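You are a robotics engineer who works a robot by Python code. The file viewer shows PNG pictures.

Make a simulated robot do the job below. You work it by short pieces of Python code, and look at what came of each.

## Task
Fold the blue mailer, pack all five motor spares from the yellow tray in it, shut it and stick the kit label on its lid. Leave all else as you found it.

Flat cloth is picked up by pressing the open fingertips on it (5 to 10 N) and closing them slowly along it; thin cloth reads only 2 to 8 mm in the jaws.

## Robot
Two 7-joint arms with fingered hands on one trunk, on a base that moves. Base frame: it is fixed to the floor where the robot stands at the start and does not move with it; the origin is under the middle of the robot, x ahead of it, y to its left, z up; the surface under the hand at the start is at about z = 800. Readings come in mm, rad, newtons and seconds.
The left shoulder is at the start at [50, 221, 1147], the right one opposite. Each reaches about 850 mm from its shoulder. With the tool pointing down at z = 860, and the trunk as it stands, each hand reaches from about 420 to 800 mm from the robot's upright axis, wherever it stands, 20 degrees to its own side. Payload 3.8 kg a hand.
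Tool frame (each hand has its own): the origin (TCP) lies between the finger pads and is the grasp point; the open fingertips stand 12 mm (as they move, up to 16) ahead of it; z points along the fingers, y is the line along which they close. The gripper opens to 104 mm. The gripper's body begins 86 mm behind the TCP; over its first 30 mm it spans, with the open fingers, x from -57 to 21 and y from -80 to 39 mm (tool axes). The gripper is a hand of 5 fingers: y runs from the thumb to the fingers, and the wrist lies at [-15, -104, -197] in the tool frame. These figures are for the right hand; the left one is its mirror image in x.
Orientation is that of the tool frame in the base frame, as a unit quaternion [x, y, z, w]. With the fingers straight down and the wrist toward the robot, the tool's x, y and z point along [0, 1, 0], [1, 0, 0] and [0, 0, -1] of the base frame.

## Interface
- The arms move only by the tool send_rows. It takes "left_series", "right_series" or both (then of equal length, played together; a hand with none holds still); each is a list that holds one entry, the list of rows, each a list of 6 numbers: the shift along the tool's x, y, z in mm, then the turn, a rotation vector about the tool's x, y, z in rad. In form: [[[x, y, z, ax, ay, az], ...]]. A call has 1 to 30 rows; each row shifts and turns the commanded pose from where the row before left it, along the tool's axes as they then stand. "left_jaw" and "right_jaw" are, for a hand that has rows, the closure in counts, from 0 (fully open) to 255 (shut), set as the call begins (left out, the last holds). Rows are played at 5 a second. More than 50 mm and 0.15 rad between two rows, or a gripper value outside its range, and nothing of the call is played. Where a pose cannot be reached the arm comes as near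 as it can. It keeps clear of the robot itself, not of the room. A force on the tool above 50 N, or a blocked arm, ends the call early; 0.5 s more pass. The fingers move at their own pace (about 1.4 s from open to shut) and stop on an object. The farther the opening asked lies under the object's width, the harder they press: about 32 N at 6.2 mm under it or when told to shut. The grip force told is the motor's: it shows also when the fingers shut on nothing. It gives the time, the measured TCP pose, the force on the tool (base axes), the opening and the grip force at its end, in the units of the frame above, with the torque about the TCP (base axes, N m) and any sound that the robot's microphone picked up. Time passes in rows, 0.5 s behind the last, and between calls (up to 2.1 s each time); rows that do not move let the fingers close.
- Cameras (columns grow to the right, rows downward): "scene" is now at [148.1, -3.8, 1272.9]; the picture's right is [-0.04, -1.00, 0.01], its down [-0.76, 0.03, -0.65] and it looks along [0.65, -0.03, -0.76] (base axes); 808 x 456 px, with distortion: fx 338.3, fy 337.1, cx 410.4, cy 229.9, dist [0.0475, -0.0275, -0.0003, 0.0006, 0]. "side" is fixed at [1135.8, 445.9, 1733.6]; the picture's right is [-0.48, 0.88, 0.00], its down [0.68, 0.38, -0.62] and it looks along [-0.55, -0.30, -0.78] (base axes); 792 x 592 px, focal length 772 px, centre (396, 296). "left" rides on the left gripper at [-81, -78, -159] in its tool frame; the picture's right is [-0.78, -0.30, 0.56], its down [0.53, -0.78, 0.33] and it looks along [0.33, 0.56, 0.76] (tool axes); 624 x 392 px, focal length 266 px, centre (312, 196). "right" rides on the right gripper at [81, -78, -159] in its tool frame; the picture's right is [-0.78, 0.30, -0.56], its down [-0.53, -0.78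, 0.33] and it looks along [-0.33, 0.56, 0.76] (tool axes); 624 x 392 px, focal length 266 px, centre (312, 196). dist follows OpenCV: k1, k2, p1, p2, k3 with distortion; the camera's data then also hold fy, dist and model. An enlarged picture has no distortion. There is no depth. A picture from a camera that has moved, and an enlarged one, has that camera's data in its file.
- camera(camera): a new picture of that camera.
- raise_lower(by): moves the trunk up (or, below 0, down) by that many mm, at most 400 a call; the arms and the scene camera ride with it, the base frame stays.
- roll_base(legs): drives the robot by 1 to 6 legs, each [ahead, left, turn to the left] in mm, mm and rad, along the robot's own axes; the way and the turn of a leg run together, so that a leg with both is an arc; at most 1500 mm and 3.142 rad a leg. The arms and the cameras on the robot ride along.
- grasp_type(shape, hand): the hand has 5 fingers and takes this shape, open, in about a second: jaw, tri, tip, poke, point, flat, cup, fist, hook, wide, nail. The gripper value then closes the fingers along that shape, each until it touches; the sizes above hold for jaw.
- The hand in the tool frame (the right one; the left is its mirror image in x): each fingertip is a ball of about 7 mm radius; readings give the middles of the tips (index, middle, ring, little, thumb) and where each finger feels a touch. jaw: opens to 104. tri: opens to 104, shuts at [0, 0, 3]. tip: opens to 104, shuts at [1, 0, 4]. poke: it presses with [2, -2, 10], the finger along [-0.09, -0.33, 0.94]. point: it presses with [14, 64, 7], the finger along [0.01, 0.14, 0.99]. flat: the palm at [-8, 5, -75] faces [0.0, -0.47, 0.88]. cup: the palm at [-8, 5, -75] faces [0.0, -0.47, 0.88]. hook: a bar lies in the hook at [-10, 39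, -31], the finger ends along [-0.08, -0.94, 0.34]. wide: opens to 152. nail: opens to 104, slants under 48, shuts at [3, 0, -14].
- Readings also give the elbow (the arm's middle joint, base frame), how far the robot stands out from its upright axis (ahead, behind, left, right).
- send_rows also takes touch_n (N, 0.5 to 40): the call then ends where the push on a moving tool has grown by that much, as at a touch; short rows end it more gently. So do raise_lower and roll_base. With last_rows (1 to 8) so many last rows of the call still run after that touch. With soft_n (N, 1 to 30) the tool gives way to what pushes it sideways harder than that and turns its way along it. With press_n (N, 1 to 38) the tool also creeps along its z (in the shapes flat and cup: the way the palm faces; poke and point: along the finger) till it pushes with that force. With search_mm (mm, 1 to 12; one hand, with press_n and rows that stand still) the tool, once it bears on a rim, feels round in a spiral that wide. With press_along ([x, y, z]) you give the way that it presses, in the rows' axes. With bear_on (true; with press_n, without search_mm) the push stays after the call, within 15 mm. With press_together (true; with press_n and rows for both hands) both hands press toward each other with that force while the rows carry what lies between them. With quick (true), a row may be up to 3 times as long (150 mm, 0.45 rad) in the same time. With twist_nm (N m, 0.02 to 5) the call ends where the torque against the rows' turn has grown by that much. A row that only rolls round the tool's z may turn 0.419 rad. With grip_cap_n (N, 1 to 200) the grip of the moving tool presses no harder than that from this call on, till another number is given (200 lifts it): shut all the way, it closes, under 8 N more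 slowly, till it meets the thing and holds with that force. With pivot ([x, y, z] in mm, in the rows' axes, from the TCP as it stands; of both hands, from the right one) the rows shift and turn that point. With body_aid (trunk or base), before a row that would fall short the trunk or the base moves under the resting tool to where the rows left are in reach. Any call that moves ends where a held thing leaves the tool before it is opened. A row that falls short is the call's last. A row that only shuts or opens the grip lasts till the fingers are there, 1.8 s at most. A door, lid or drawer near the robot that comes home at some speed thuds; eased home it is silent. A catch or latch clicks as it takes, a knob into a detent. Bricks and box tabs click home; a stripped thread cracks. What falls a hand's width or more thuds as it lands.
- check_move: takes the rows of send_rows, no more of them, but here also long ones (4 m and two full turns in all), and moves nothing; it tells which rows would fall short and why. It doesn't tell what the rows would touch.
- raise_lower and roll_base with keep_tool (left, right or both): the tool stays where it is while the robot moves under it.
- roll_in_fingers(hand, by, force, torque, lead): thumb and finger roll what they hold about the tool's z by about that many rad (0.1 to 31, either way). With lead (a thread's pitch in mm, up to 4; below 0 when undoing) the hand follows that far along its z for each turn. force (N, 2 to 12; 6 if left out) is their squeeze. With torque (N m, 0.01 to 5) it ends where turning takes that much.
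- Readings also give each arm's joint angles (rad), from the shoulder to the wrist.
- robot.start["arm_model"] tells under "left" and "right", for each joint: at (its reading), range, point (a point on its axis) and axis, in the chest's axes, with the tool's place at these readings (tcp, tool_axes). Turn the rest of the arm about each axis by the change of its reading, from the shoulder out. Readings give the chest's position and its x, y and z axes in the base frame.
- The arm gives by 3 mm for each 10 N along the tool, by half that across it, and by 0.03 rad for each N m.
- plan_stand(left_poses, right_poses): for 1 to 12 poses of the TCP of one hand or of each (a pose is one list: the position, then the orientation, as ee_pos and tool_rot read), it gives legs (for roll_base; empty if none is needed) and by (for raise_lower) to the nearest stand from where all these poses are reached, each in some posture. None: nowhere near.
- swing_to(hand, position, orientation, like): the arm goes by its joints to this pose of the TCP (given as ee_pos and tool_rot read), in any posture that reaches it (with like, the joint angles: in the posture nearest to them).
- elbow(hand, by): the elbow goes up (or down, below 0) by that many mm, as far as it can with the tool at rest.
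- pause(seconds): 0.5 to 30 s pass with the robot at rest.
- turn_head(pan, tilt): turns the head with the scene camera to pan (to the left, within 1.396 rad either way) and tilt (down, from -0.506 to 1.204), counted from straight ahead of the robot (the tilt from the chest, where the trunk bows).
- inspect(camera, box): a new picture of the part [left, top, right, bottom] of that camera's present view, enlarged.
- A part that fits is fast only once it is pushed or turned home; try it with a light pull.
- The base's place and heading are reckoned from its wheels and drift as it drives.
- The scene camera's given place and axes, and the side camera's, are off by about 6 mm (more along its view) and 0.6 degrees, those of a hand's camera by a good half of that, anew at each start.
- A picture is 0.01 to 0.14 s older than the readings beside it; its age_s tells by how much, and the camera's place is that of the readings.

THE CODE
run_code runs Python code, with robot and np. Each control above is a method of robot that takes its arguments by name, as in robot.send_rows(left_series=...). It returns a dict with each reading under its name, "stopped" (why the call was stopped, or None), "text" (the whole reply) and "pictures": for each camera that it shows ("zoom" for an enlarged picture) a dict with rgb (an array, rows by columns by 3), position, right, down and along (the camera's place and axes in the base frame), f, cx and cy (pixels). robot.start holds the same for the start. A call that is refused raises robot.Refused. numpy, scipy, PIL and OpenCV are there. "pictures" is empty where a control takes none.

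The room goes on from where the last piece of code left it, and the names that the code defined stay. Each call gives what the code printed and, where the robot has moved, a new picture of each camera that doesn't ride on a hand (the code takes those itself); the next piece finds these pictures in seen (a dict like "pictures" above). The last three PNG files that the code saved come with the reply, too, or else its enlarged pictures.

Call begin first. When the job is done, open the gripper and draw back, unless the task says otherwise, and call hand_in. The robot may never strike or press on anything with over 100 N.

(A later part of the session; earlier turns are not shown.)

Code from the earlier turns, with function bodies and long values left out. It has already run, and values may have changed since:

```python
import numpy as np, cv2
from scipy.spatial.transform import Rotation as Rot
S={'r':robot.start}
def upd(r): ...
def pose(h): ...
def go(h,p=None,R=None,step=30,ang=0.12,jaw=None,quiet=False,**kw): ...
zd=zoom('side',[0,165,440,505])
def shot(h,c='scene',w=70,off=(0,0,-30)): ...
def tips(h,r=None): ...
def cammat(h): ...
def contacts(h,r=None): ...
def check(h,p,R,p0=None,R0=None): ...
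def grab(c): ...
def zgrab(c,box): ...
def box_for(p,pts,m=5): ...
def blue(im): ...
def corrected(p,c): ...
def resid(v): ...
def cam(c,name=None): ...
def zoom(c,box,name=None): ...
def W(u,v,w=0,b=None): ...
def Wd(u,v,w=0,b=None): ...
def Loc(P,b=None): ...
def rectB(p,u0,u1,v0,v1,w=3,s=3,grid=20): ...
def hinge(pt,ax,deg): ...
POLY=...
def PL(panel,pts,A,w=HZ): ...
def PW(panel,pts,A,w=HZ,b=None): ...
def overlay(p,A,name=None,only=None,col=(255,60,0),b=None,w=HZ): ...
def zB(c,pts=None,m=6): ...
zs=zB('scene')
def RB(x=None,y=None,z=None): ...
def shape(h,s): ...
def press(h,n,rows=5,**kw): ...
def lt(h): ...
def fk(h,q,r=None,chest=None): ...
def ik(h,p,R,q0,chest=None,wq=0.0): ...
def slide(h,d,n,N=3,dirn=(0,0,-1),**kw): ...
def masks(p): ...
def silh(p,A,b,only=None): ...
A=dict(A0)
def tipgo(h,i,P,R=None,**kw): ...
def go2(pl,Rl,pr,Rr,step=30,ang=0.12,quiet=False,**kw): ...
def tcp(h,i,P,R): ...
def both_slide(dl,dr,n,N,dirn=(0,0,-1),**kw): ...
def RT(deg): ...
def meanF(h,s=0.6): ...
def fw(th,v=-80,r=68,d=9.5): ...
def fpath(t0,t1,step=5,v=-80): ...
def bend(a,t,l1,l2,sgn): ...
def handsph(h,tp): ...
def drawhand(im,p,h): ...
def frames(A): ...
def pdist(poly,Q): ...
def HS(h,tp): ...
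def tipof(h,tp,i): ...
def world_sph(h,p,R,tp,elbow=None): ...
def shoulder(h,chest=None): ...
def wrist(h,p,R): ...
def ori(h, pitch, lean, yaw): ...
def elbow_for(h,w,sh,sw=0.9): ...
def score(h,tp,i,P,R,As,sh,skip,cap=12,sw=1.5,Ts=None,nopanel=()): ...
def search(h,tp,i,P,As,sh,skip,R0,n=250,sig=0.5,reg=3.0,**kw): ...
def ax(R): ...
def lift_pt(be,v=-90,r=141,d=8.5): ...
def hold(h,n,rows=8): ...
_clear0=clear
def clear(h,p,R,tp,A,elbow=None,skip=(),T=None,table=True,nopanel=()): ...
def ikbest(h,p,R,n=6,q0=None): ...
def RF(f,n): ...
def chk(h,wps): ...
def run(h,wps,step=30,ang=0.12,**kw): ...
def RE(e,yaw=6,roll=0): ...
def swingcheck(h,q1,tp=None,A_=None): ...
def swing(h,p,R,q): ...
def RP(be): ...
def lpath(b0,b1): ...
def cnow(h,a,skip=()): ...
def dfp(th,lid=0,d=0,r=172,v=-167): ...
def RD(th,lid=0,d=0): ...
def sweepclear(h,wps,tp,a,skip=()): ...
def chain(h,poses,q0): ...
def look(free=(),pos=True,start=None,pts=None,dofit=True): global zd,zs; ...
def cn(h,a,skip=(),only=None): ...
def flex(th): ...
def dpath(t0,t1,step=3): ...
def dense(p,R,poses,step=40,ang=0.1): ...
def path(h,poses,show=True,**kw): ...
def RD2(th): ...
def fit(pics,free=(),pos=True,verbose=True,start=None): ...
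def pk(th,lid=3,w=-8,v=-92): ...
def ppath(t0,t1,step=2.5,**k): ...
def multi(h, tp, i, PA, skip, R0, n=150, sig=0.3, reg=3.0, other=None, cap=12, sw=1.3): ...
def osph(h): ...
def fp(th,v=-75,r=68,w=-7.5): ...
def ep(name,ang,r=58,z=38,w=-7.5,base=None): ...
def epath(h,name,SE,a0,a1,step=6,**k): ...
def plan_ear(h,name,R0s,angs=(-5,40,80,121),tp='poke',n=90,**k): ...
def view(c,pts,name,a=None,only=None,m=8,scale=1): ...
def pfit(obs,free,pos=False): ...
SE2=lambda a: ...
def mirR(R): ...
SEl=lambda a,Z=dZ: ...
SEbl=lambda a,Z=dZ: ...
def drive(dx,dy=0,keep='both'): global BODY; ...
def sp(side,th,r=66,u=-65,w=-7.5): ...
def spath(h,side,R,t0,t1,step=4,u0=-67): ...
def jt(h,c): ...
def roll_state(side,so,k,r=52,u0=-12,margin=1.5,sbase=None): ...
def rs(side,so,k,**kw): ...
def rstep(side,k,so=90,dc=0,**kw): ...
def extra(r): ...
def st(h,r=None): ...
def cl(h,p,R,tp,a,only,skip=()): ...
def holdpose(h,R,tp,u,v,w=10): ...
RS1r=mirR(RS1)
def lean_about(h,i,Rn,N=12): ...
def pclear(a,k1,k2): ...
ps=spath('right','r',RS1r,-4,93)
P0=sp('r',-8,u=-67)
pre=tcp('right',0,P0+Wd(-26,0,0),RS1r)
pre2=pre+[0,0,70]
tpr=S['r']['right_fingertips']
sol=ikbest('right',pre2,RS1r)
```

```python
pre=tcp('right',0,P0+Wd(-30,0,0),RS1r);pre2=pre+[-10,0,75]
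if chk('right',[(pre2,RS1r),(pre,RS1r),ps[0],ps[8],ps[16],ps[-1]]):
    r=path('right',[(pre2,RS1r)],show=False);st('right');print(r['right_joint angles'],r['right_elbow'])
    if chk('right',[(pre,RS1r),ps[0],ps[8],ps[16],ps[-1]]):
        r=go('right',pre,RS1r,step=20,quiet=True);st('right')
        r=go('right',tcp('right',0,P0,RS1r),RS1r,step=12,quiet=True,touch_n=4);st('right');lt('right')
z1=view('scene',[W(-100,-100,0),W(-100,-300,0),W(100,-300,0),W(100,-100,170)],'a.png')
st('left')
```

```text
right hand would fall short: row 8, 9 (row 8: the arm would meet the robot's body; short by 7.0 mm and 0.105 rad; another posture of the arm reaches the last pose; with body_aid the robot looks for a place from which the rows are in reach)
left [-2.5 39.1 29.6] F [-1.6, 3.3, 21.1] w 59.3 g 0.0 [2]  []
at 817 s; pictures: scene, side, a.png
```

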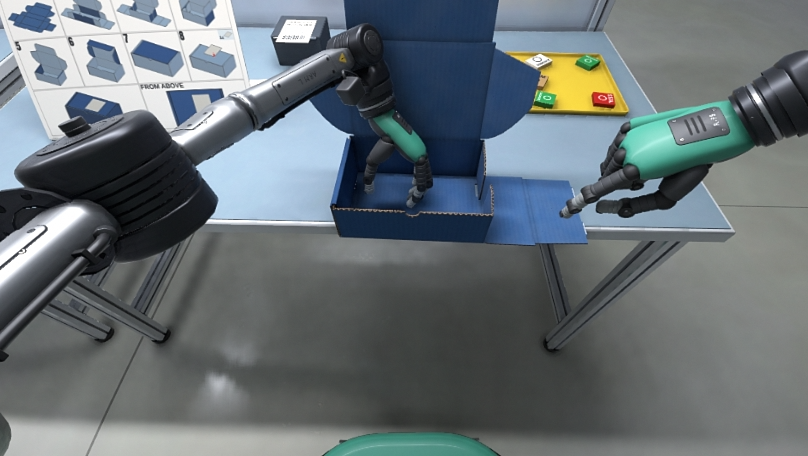

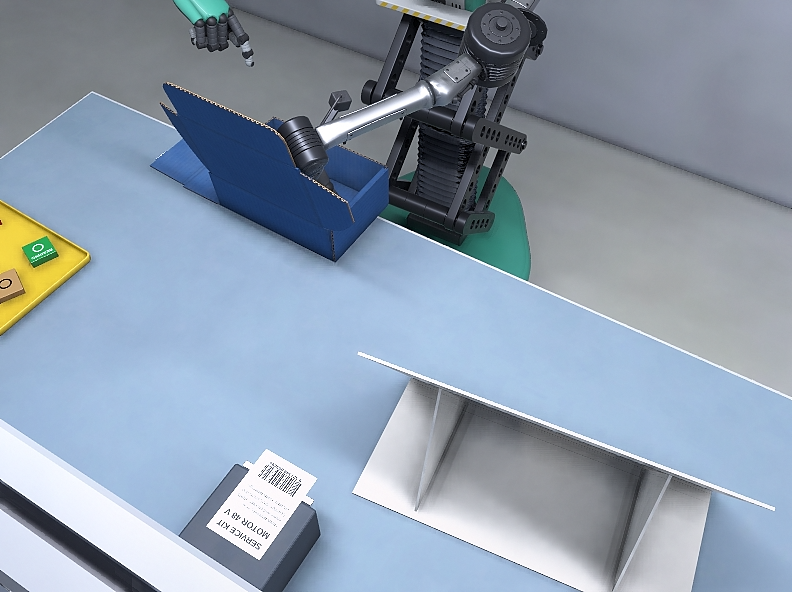

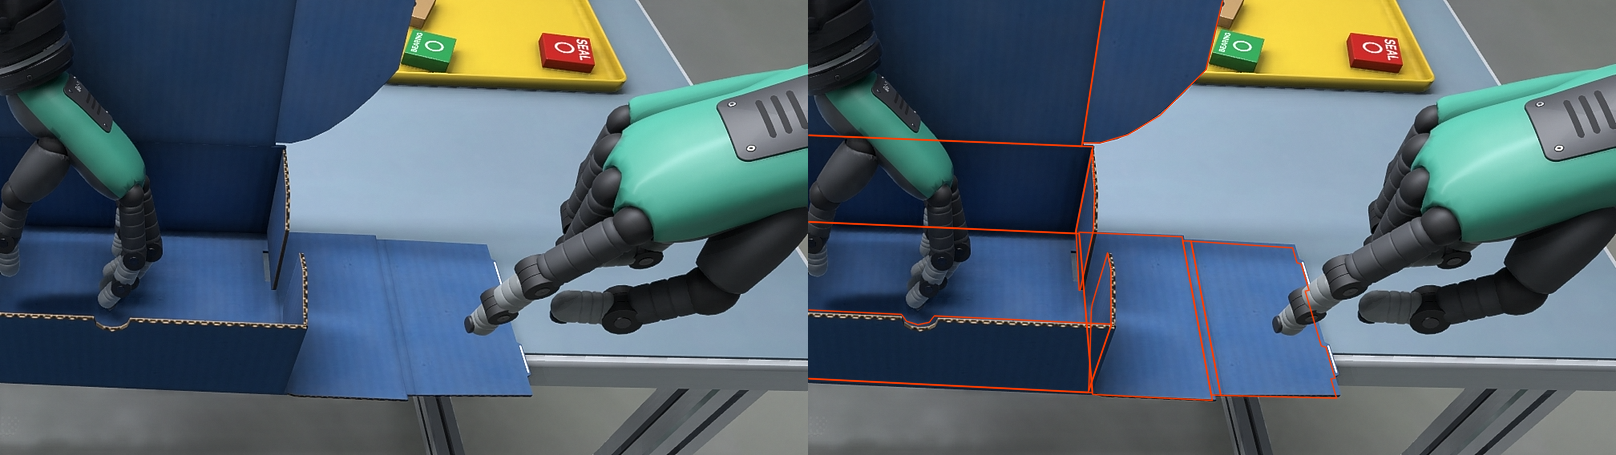

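```python
for yw in (0,6,10,15):
    R=Rot.from_rotvec([0,0,np.radians(yw)])*RS1r
    ps=spath('right','r',R,-4,93);ths=np.linspace(-4,93,len(ps))
    cs=[_clear0('right',p,RR,tpr,dict(A,sr=max(t,0)),elbow_for('right',wrist('right',p,RR),shoulder('right'),1.0),('t0',)) for (p,RR),t in zip(ps,ths)]
    print(yw,[(int(t),)+c for t,c in list(zip(ths,cs))[::4]])
    pre=tcp('right',0,P0+Wd(-30,0,0),R);pre2=pre+[-10,0,75]
    chk('right',[(pre2,R),(pre,R),ps[0],ps[8],ps[16],ps[-1]])
```

```text
0 [(-4, 7.6, 'sr', 'f0'), (12, 5.7, 'sr', 'f0'), (28, 8.9, 'sr', 'f0'), (44, 11.2, 'sr', 'f0'), (60, 11.9, 'sr', 'f1'), (76, 10.8, 'sr', 'f1'), (93, 10.4, 'f', 'f1')]
right hand would fall short: row 8, 9 (row 8: the arm would meet the robot's body; short by 7.0 mm and 0.105 rad; another posture of the arm reaches the last pose; with body_aid the robot looks for a place from which the rows are in reach)
6 [(-4, 7.6, 'sr', 'f0'), (12, 6.0, 'sr', 'f0'), (28, 9.4, 'sr', 'f0'), (44, 11.9, 'sr', 'f0'), (60, 13.4, 'sr', 'f0'), (76, 12.6, 'sr', 'f1'), (93, 11.9, 'efr', 'f0')]
right hand would fall short: row 9 (row 9: the arm would meet the robot's body; short by 76.0 mm and 0.035 rad; another posture of the arm reaches the last pose; with body_aid the robot looks for a place from which the rows are in reach)
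10 [(-4, 7.6, 'sr', 'f0'), (12, 6.1, 'sr', 'f0'), (28, 9.7, 'sr', 'f0'), (44, 12.4, 'sr', 'f0'), (60, 14.0, 'sr', 'f0'), (76, 13.9, 'sr', 'f1'), (93, 12.5, 'efr', 'f0')]
every row is in reach
15 [(-4, 7.6, 'sr', 'f0'), (12, 6.3, 'tr', 'f0'), (28, 10.0, 'sr', 'f0'), (44, 12.8, 'sr', 'f0'), (60, 14.6, 'sr', 'f0'), (76, 15.0, 'sr', 'f0'), (93, 13.0, 'efr', 'f0')]
every row is in reach
at 817 s; pictures: scene, side
```

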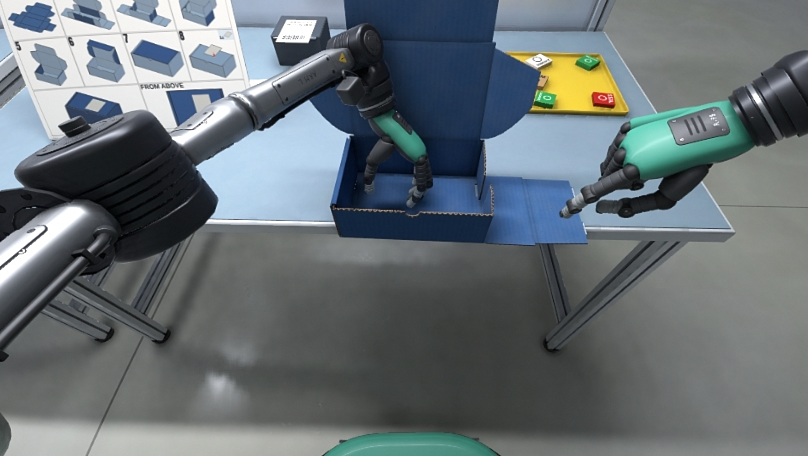

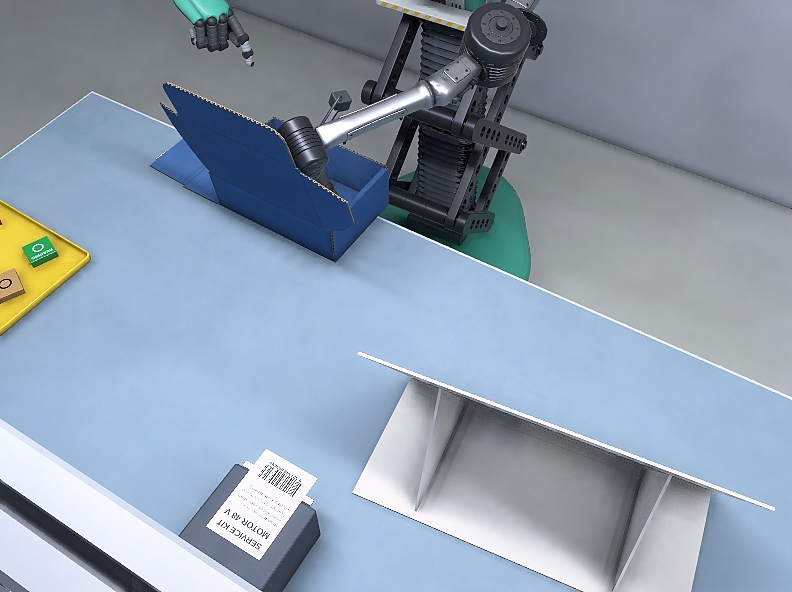

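```python
RS2=Rot.from_rotvec([0,0,np.radians(15)])*RS1r
ps=spath('right','r',RS2,-4,93)
pre=tcp('right',0,P0+Wd(-30,0,0),RS2);pre2=pre+[-10,0,75]
print(sweepclear('right',[(pre2,RS2),(pre,RS2),ps[0]],tpr,A))
r=path('right',[(pre2,RS2)],show=False);st('right');print(r['right_joint angles'],r['right_elbow'])
if chk('right',[(pre,RS2),ps[0],ps[8],ps[16],ps[-1]]):
    r=go('right',pre,RS2,step=20,quiet=True);st('right')
    r=go('right',tcp('right',0,P0,RS2),RS2,step=12,quiet=True,touch_n=4);st('right');lt('right')
z1=view('scene',[W(-100,-100,0),W(-100,-300,0),W(100,-300,0),W(100,-100,170)],'a.png')
st('left')
```

```text
(4.6, 'sr', 't0', [-108.0, -144.0, -38.0])
right [-150.1 -145.7   29.8] F [-0.2, 0.1, 0.6] w 96.0 g 0.2 []  []
[0.815, 0.927, -1.998, 1.841, 1.616, 1.656, 0.752] [21.0, -579.4, 983.7]
every row is in reach
right [-136.5 -143.2  -42. ] F [1.1, -1.1, 0.4] w 96.0 g 0.0 []  []
right [-107.1 -143.4  -42.7] F [0.2, -0.1, 1.1] w 96.0 g 0.1 []  []
right tips [[-66.2, -184.1, -16.7], [-143.7, -182.1, -68.2], [-143.3, -182.7, -84.2], [-141.7, -185.9, -97.1], [-105.7, -185.1, -27.8]] touch None
left [-2.5 39.1 29.6] F [-1.9, 3.1, 19.8] w 59.3 g 0.1 [2]  []
at 826 s; pictures: scene, side, a.png
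```

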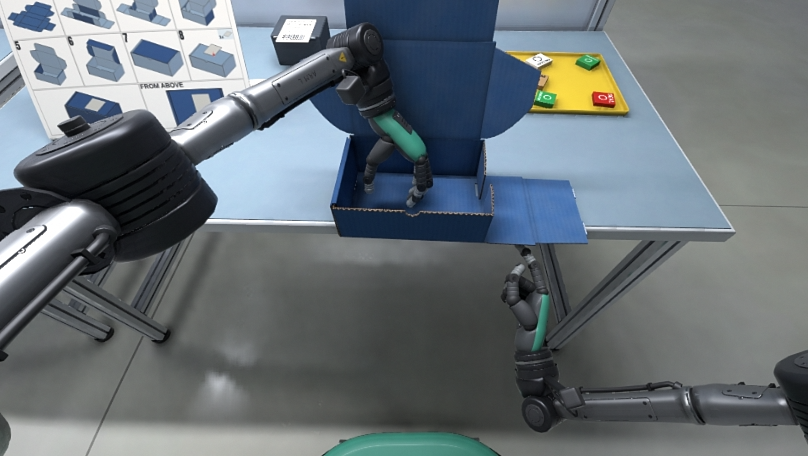

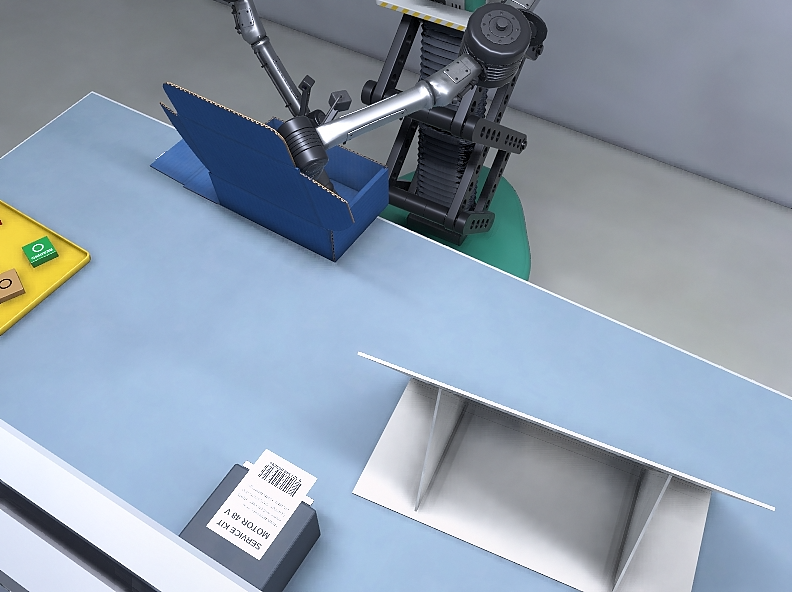

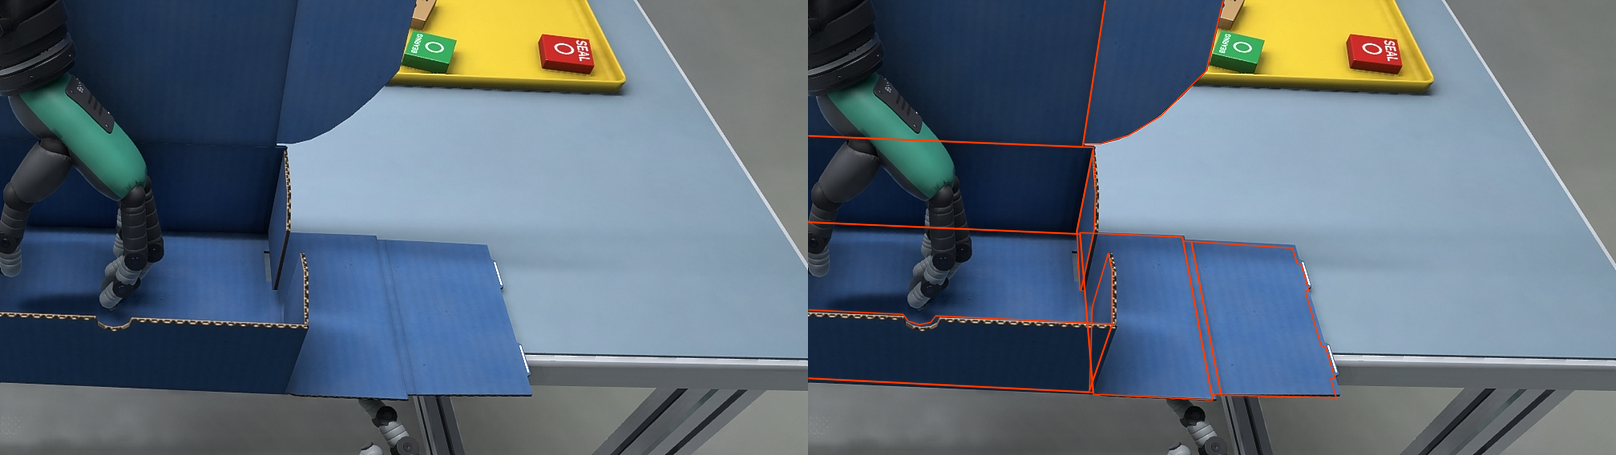

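```python
r=path('right',spath('right','r',RS2,-4,30),show=False);st('right')
r=path('right',spath('right','r',RS2,34,58),show=False);st('right');lt('right');st('left')
A['sr']=58
RP=[W(-100,-90,0),W(-100,-260,0),W(100,-260,100),W(100,-90,200),W(-80,-200,170)]
z1=view('scene',RP,'a.png');z2=view('side',RP,'b.png')
```

```text
right [-105.3 -141.6    1.8] F [0.7, 0.3, -2.5] w 0.3 g 0.0 [0]  []
right [-103.5 -120.1   24.9] F [0.7, -2.3, -1.0] w 95.8 g 0.0 [0]  []
right tips [[-62.6, -161.0, 50.5], [-140.3, -158.7, -0.4], [-140.0, -159.3, -16.4], [-138.6, -162.4, -29.4], [-102.2, -161.8, 39.8]] touch [[-62.5, -155.9, 53.1], None, None, None, None]
left [-4.3 37.7 29.2] F [-0.5, 2.7, 20.3] w 59.3 g 0.0 [2]  []
at 830 s; pictures: scene, side, a.png, b.png
```

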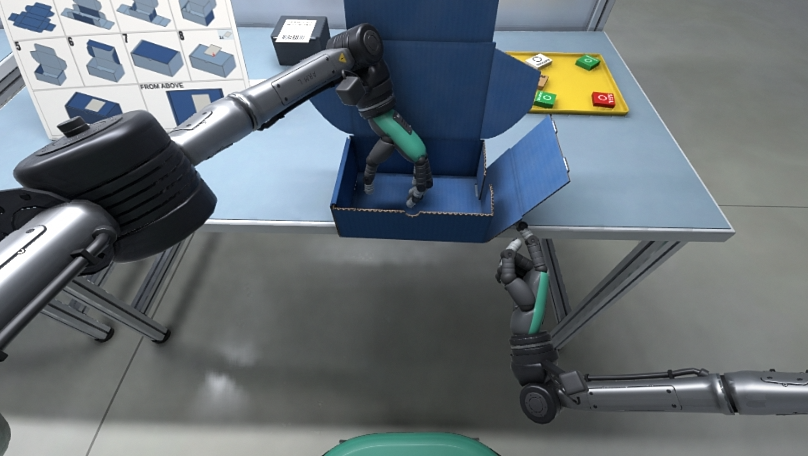

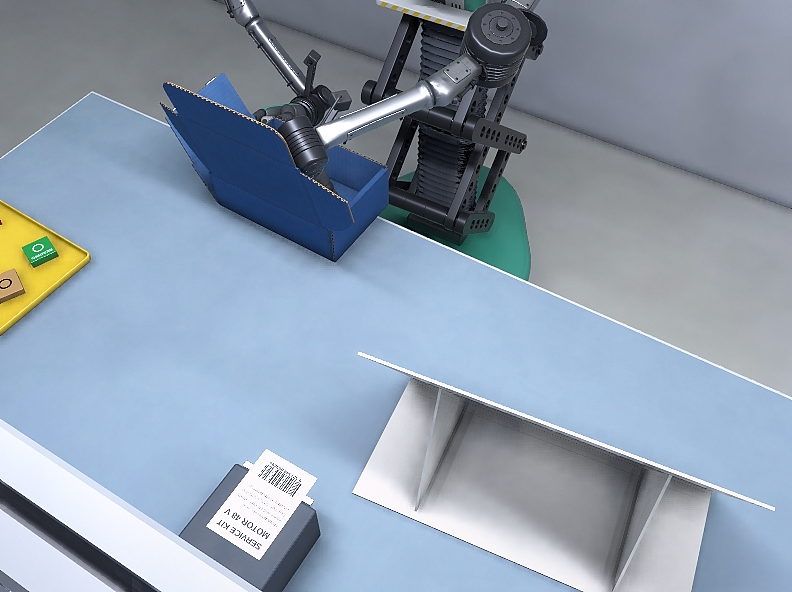

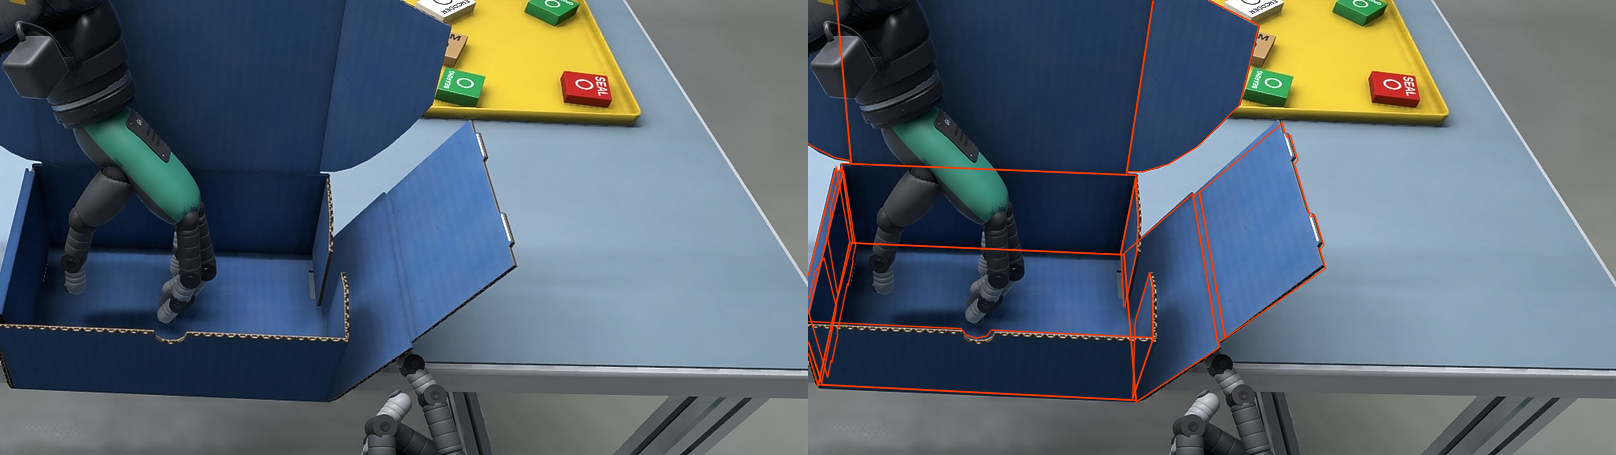

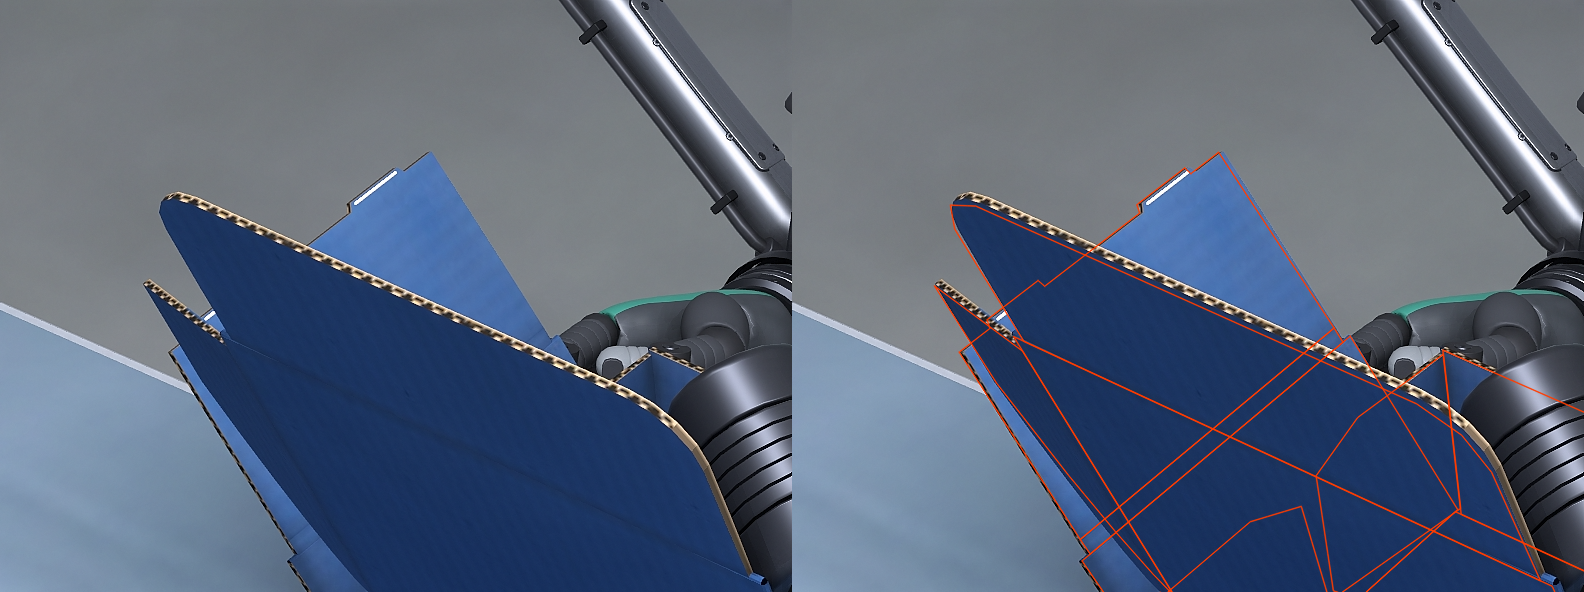

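```python
for t0,t1 in((62,70),(74,82),(85,92)):
    r=path('right',spath('right','r',RS2,t0,t1),show=False);st('right')
lt('right');st('left')
A.update(sr=90,efr=90)
z1=view('scene',RP,'a.png');z2=view('side',RP,'b.png')
```

```text
right [-104.2 -109.5   34.9] F [-0.6, -1.0, -1.6] w 95.8 g 0.1 [0]  []
right [-104.9 -100.6   38.8] F [-0.4, -2.0, -1.0] w 0.0 g 0.1 [0]  []
right [-106.7  -85.    41.8] F [-0.9, -4.7, 0.0] w 0.0 g 0.1 [0]  []
right tips [[-65.1, -128.4, 67.6], [-143.4, -123.5, 16.3], [-143.0, -124.1, 0.2], [-141.5, -127.3, -12.7], [-105.6, -126.7, 56.7]] touch [[-64.4, -123.0, 67.9], None, None, None, None]
left [-4.  37.6 29.3] F [-0.4, 2.2, 19.5] w 59.3 g 0.1 [2]  []
at 833 s; pictures: scene, side, a.png, b.png
```

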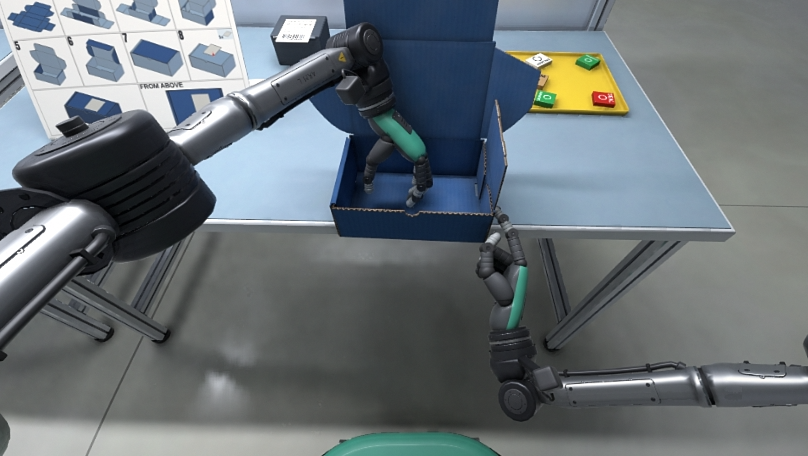

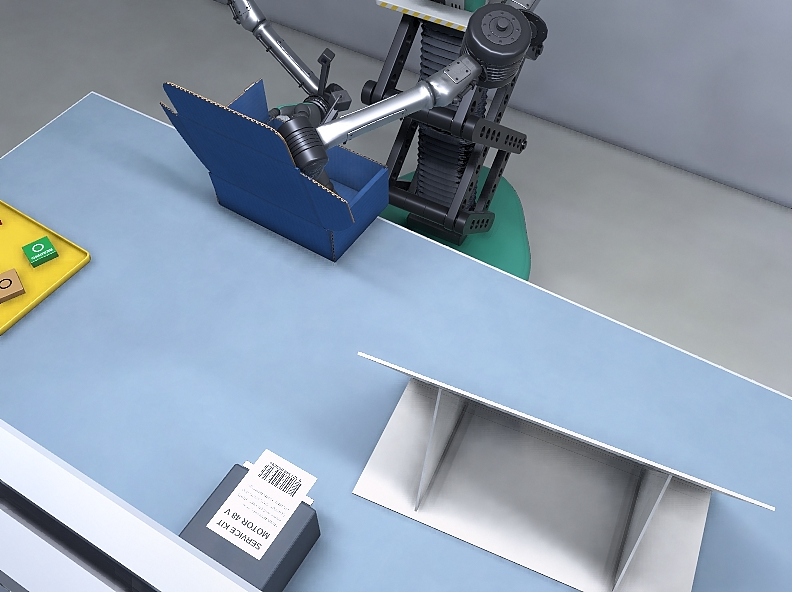

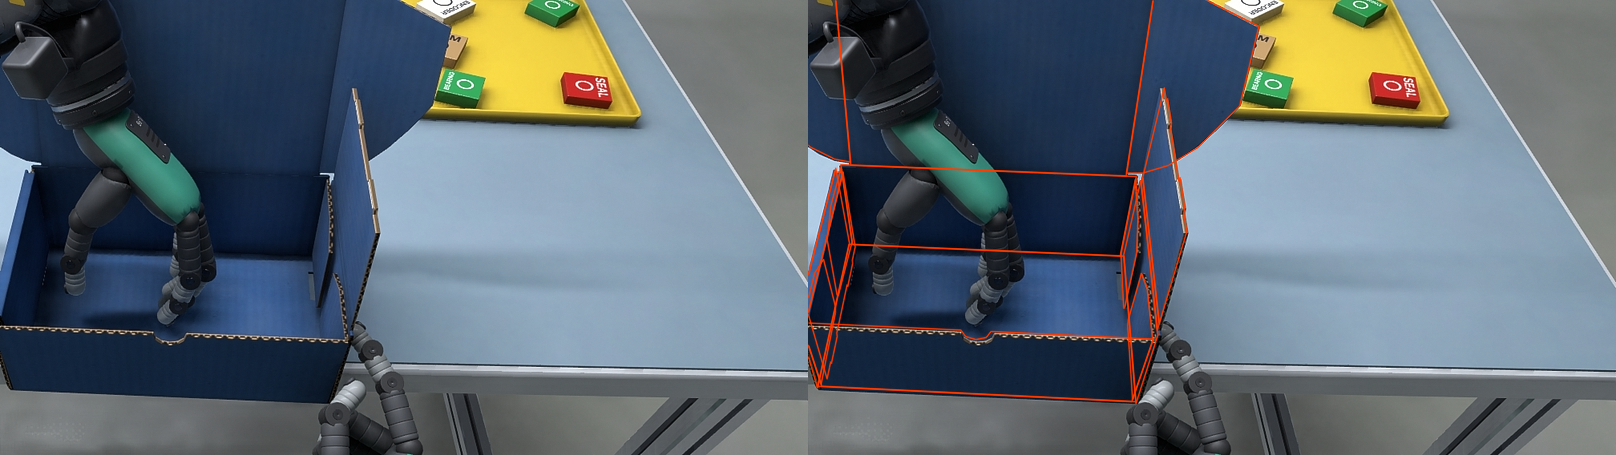

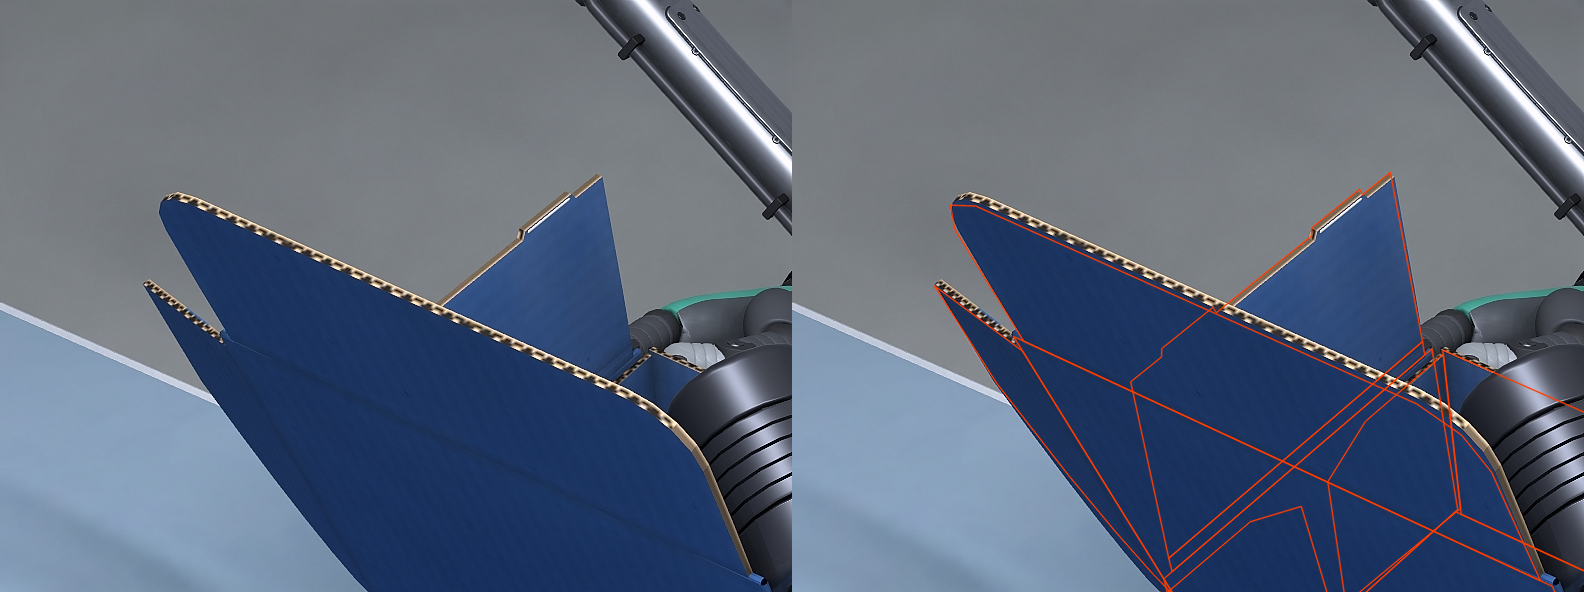

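```python
r=path('right',spath('right','r',RS2,88,48),show=False);st('right')
p,R=pose('right');r=path('right',[(p+Wd(-40,-15,0),R),(p+Wd(-50,-60,70),R)],show=False);st('right')
look(['sr','efr'],False,start=dict(sr=62))
for so,k in ((55,0),(65,0),(78,0),(90,0),(90,30),(90,60),(90,120),(90,180)):
    p,R,c,a,tp=rs('r',so,k)
    print(so,k,Loc(p).round(),round(c),round(np.linalg.norm(wrist('right',p,R)-shoulder('right'))),cl('right',p,R,tp,a,['dr','lid','b']),cl('right',p,R,tp,a,['sr','tr','f']), ikbest('right',p,R,3)[:2] if k in(0,180) and so!=78 else '')
print(S['r']['right_joint angles'])
```

```text
right [-102.6 -126.2   20.1] F [0.5, 0.1, 0.0] w 96.0 g 0.1 []  []
right [-151.4 -187.8   88. ] F [-1.2, 0.0, -0.2] w 96.0 g 0.0 []  []
B=(388.9,-149.4,-4.00 deg) {'f': 87.0, 'b': 85.0, 'efl': 90.0, 'efr': 87.6, 'ebl': 90.0, 'ebr': 92.1, 'sl': 90.0, 'sr': 55.6, 'tl': 90.0, 'il': 90.0, 'lid': -10.1, 'dr': 15.6} cost 3934
55 0 [ -12. -243.   93.] 96 559 (65.1, 'dr', 't3') (55.6, 'tr', 't1') [([1.31, 1.05, -1.61, 1.1, 0.0, 1.43, 1.14], np.float64(0.58), [61.0, -598.0, 1078.0]), ([0.95, 1.0, -1.0, 1.1, -0.33, 1.46, 1.32], np.float64(0.55), [44.0, -591.0, 1033.0])]
65 0 [ -12. -221.  108.] 96 546 (49.9, 'dr', 't3') (55.6, 'tr', 't1') [([1.34, 1.07, -1.61, 1.2, -0.0, 1.36, 1.17], np.float64(0.65), [59.0, -601.0, 1084.0]), ([1.16, 1.06, -1.32, 1.2, -0.15, 1.36, 1.25], np.float64(0.65), [50.0, -600.0, 1063.0])]
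78 0 [ -12. -189.  121.] 96 531 (43.5, 'dr', 't3') (55.6, 'tr', 't1') 
90 0 [ -12. -157.  126.] 96 520 (47.5, 'dr', 'f3') (51.3, 'tr', 't4') [([1.39, 1.05, -1.62, 1.36, -0.0, 1.17, 1.21], np.float64(0.83), [66.0, -597.0, 1089.0]), ([0.98, 0.99, -1.02, 1.36, -0.35, 1.21, 1.42], np.float64(0.8), [49.0, -589.0, 1035.0])]
90 30 [ -12. -127.  117.] 96 513 (44.7, 'dr', 'f3') (22.1, 'tr', 't4') 
90 60 [ -12. -106.   98.] 101 512 (39.8, 'dr', 'palm') (2.1, 'sr', 't4') 
90 120 [-12. -99.  60.] 120 493 (41.5, 'dr', 'palm') (1.5, 'sr', 't4') 
90 180 [ -12. -118.   35.] 228 487 (40.3, 'b', 'f3') (1.0, 'sr', 't4') [([1.61, 0.84, -1.75, 1.54, -1.06, 0.91, 2.09], np.float64(0.81), [118.0, -557.0, 1118.0]), ([1.51, 0.85, -1.61, 1.54, 1.99, -0.96, -1.01], np.float64(0.88), [114.0, -559.0, 1100.0])]
[0.895, 1.189, -2.016, 2.077, 1.566, 1.571, 0.763]
at 837 s; pictures: scene, side, a.png, b.png
```

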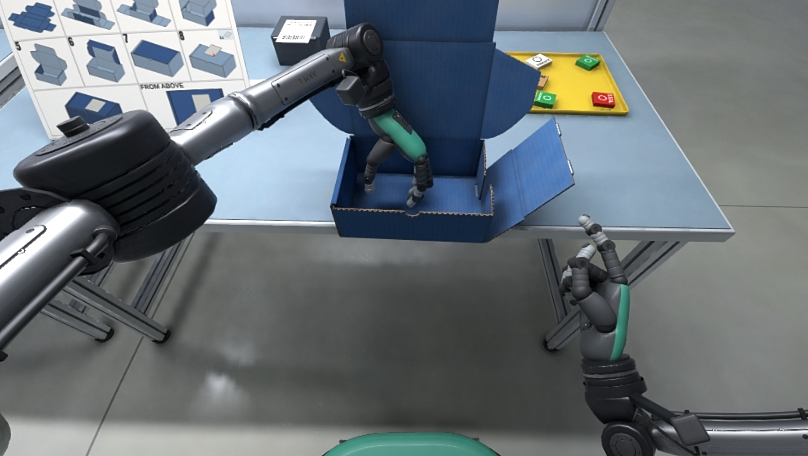

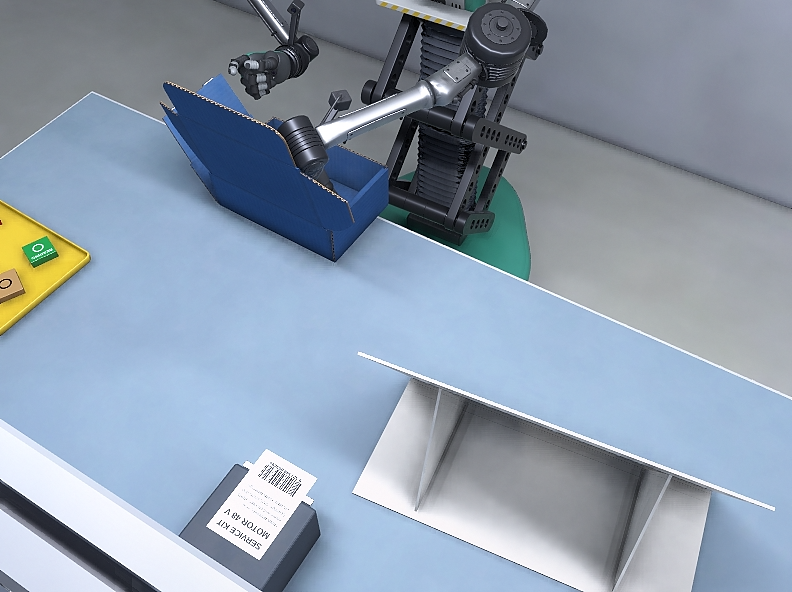

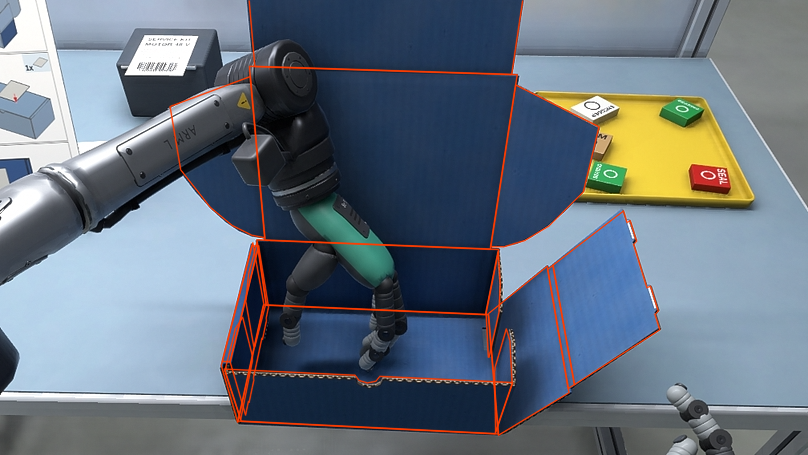

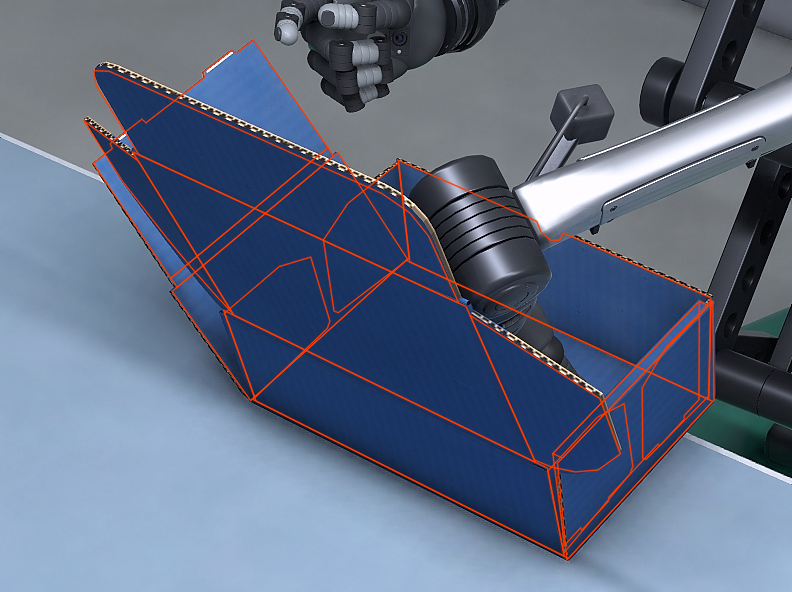

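```python
p,R,c,a,tp=rs('r',55,0)
print([(so,cl('right',*rs('r',so,0)[:2],tp,dict(A,sr=so),['ir'],('t0','t1','t2'))) for so in (55,60,70,80,90)])
pa=p+Wd(0,-35,-5);pb=p+Wd(-120,-60,40)
print(sweepclear('right',[(pb,R),(pa,R)],jt('right',96),A))
if chk('right',[(pb,R),(pa,R),rs('r',55,0)[:2],rs('r',90,0)[:2],rs('r',90,60)[:2],rs('r',90,120)[:2],rs('r',90,180)[:2]]):
    p0,R0=pose('right');r=path('right',[(p0+Wd(-20,-50,20),R0)],show=False);shape('right','jaw')
    r=path('right',[(pb,R),(pa,R)],show=False,right_jaw=96);st('right');print(r['right_joint angles'])
st('left')
```

```text
[(55, (-8.0, 'ir', 'f1')), (60, (-9.0, 'ir', 'f1')), (70, (-7.4, 'ir', 'f1')), (80, (-4.5, 'ir', 'f1')), (90, (-1.5, 'ir', 'f1'))]
(24.3, 'ir', 'f1', [-12.0, -278.0, 88.0])
every row is in reach
right [ -12.6 -278.3   91. ] F [1.1, -0.4, 0.3] w 65.6 g 0.1 []  []
[1.346, 1.033, -1.686, 0.976, 0.042, 1.548, 1.112]
left [-1.9 38.5 30.3] F [0.6, 2.3, 20.2] w 59.3 g 0.0 [2]  []
at 843 s; pictures: scene, side
```

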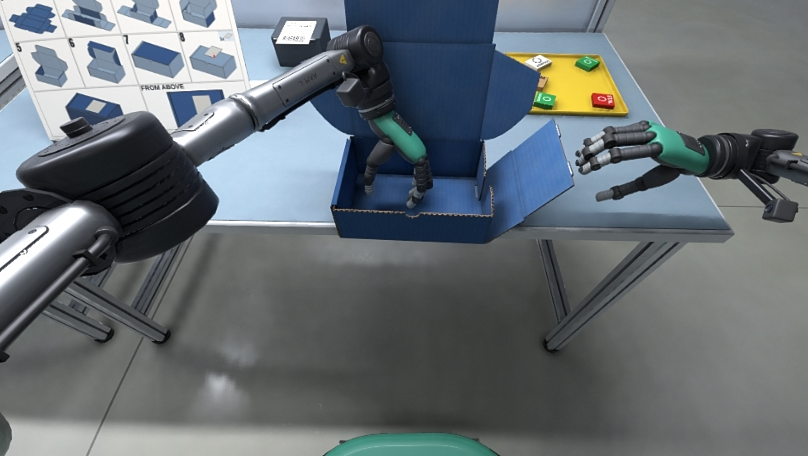

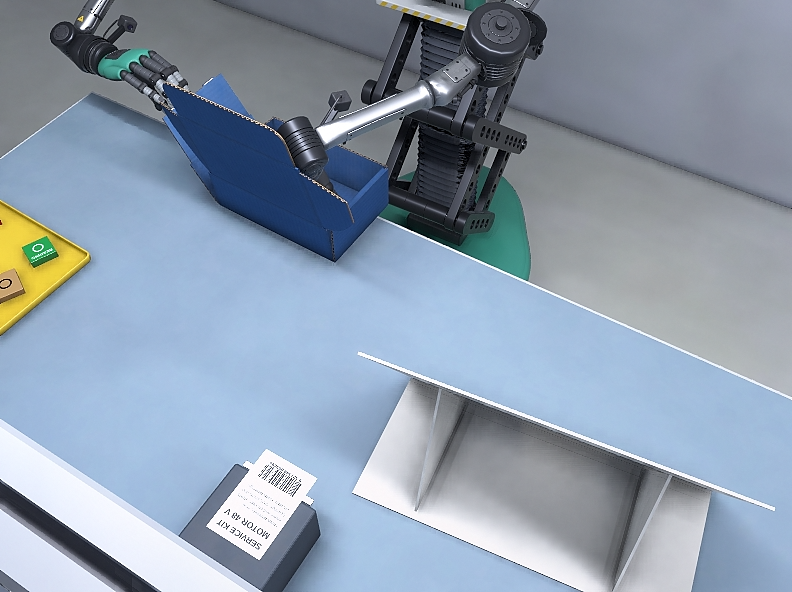

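```python
def sh(pR,d): return (pR[0]+Wd(*d),pR[1])
r=path('right',[sh(rs('r',55,0),(0,-3,-8)),sh(rs('r',62,0),(0,-3,-7)),sh(rs('r',70,0),(0,-2,-5))],show=False);st('right')
r=path('right',[sh(rs('r',78,0),(0,-1,-3)),sh(rs('r',85,0),(0,0,-1))],show=False);st('right')
r=path('right',[rs('r',90,0)[:2],rs('r',90,15)[:2],rs('r',90,30)[:2]],show=False);st('right');lt('right')
A.update(sr=90,tr=15,ir=15,efr=90)
z1=view('scene',RP,'a.png');z2=view('side',RP,'b.png')
```

```text
right [ -11.9 -210.7  109.2] F [-0.5, 0.0, -0.2] w 65.5 g 0.1 []  []
right [ -10.5 -170.3  121.6] F [-0.2, -0.1, -0.4] w 65.3 g 0.1 [0]  []
right [ -11.7 -129.4  116.6] F [-0.7, -1.6, -0.4] w 67.6 g 0.0 [0]  []
right tips [[-17.5, -98.4, 142.1], [0.1, -100.3, 142.6], [15.4, -102.1, 145.3], [30.3, -111.5, 154.1], [-11.5, -154.1, 83.7]] touch [[-20.5, -91.5, 140.6], None, None, None, None]
at 846 s; pictures: scene, side, a.png, b.png
```

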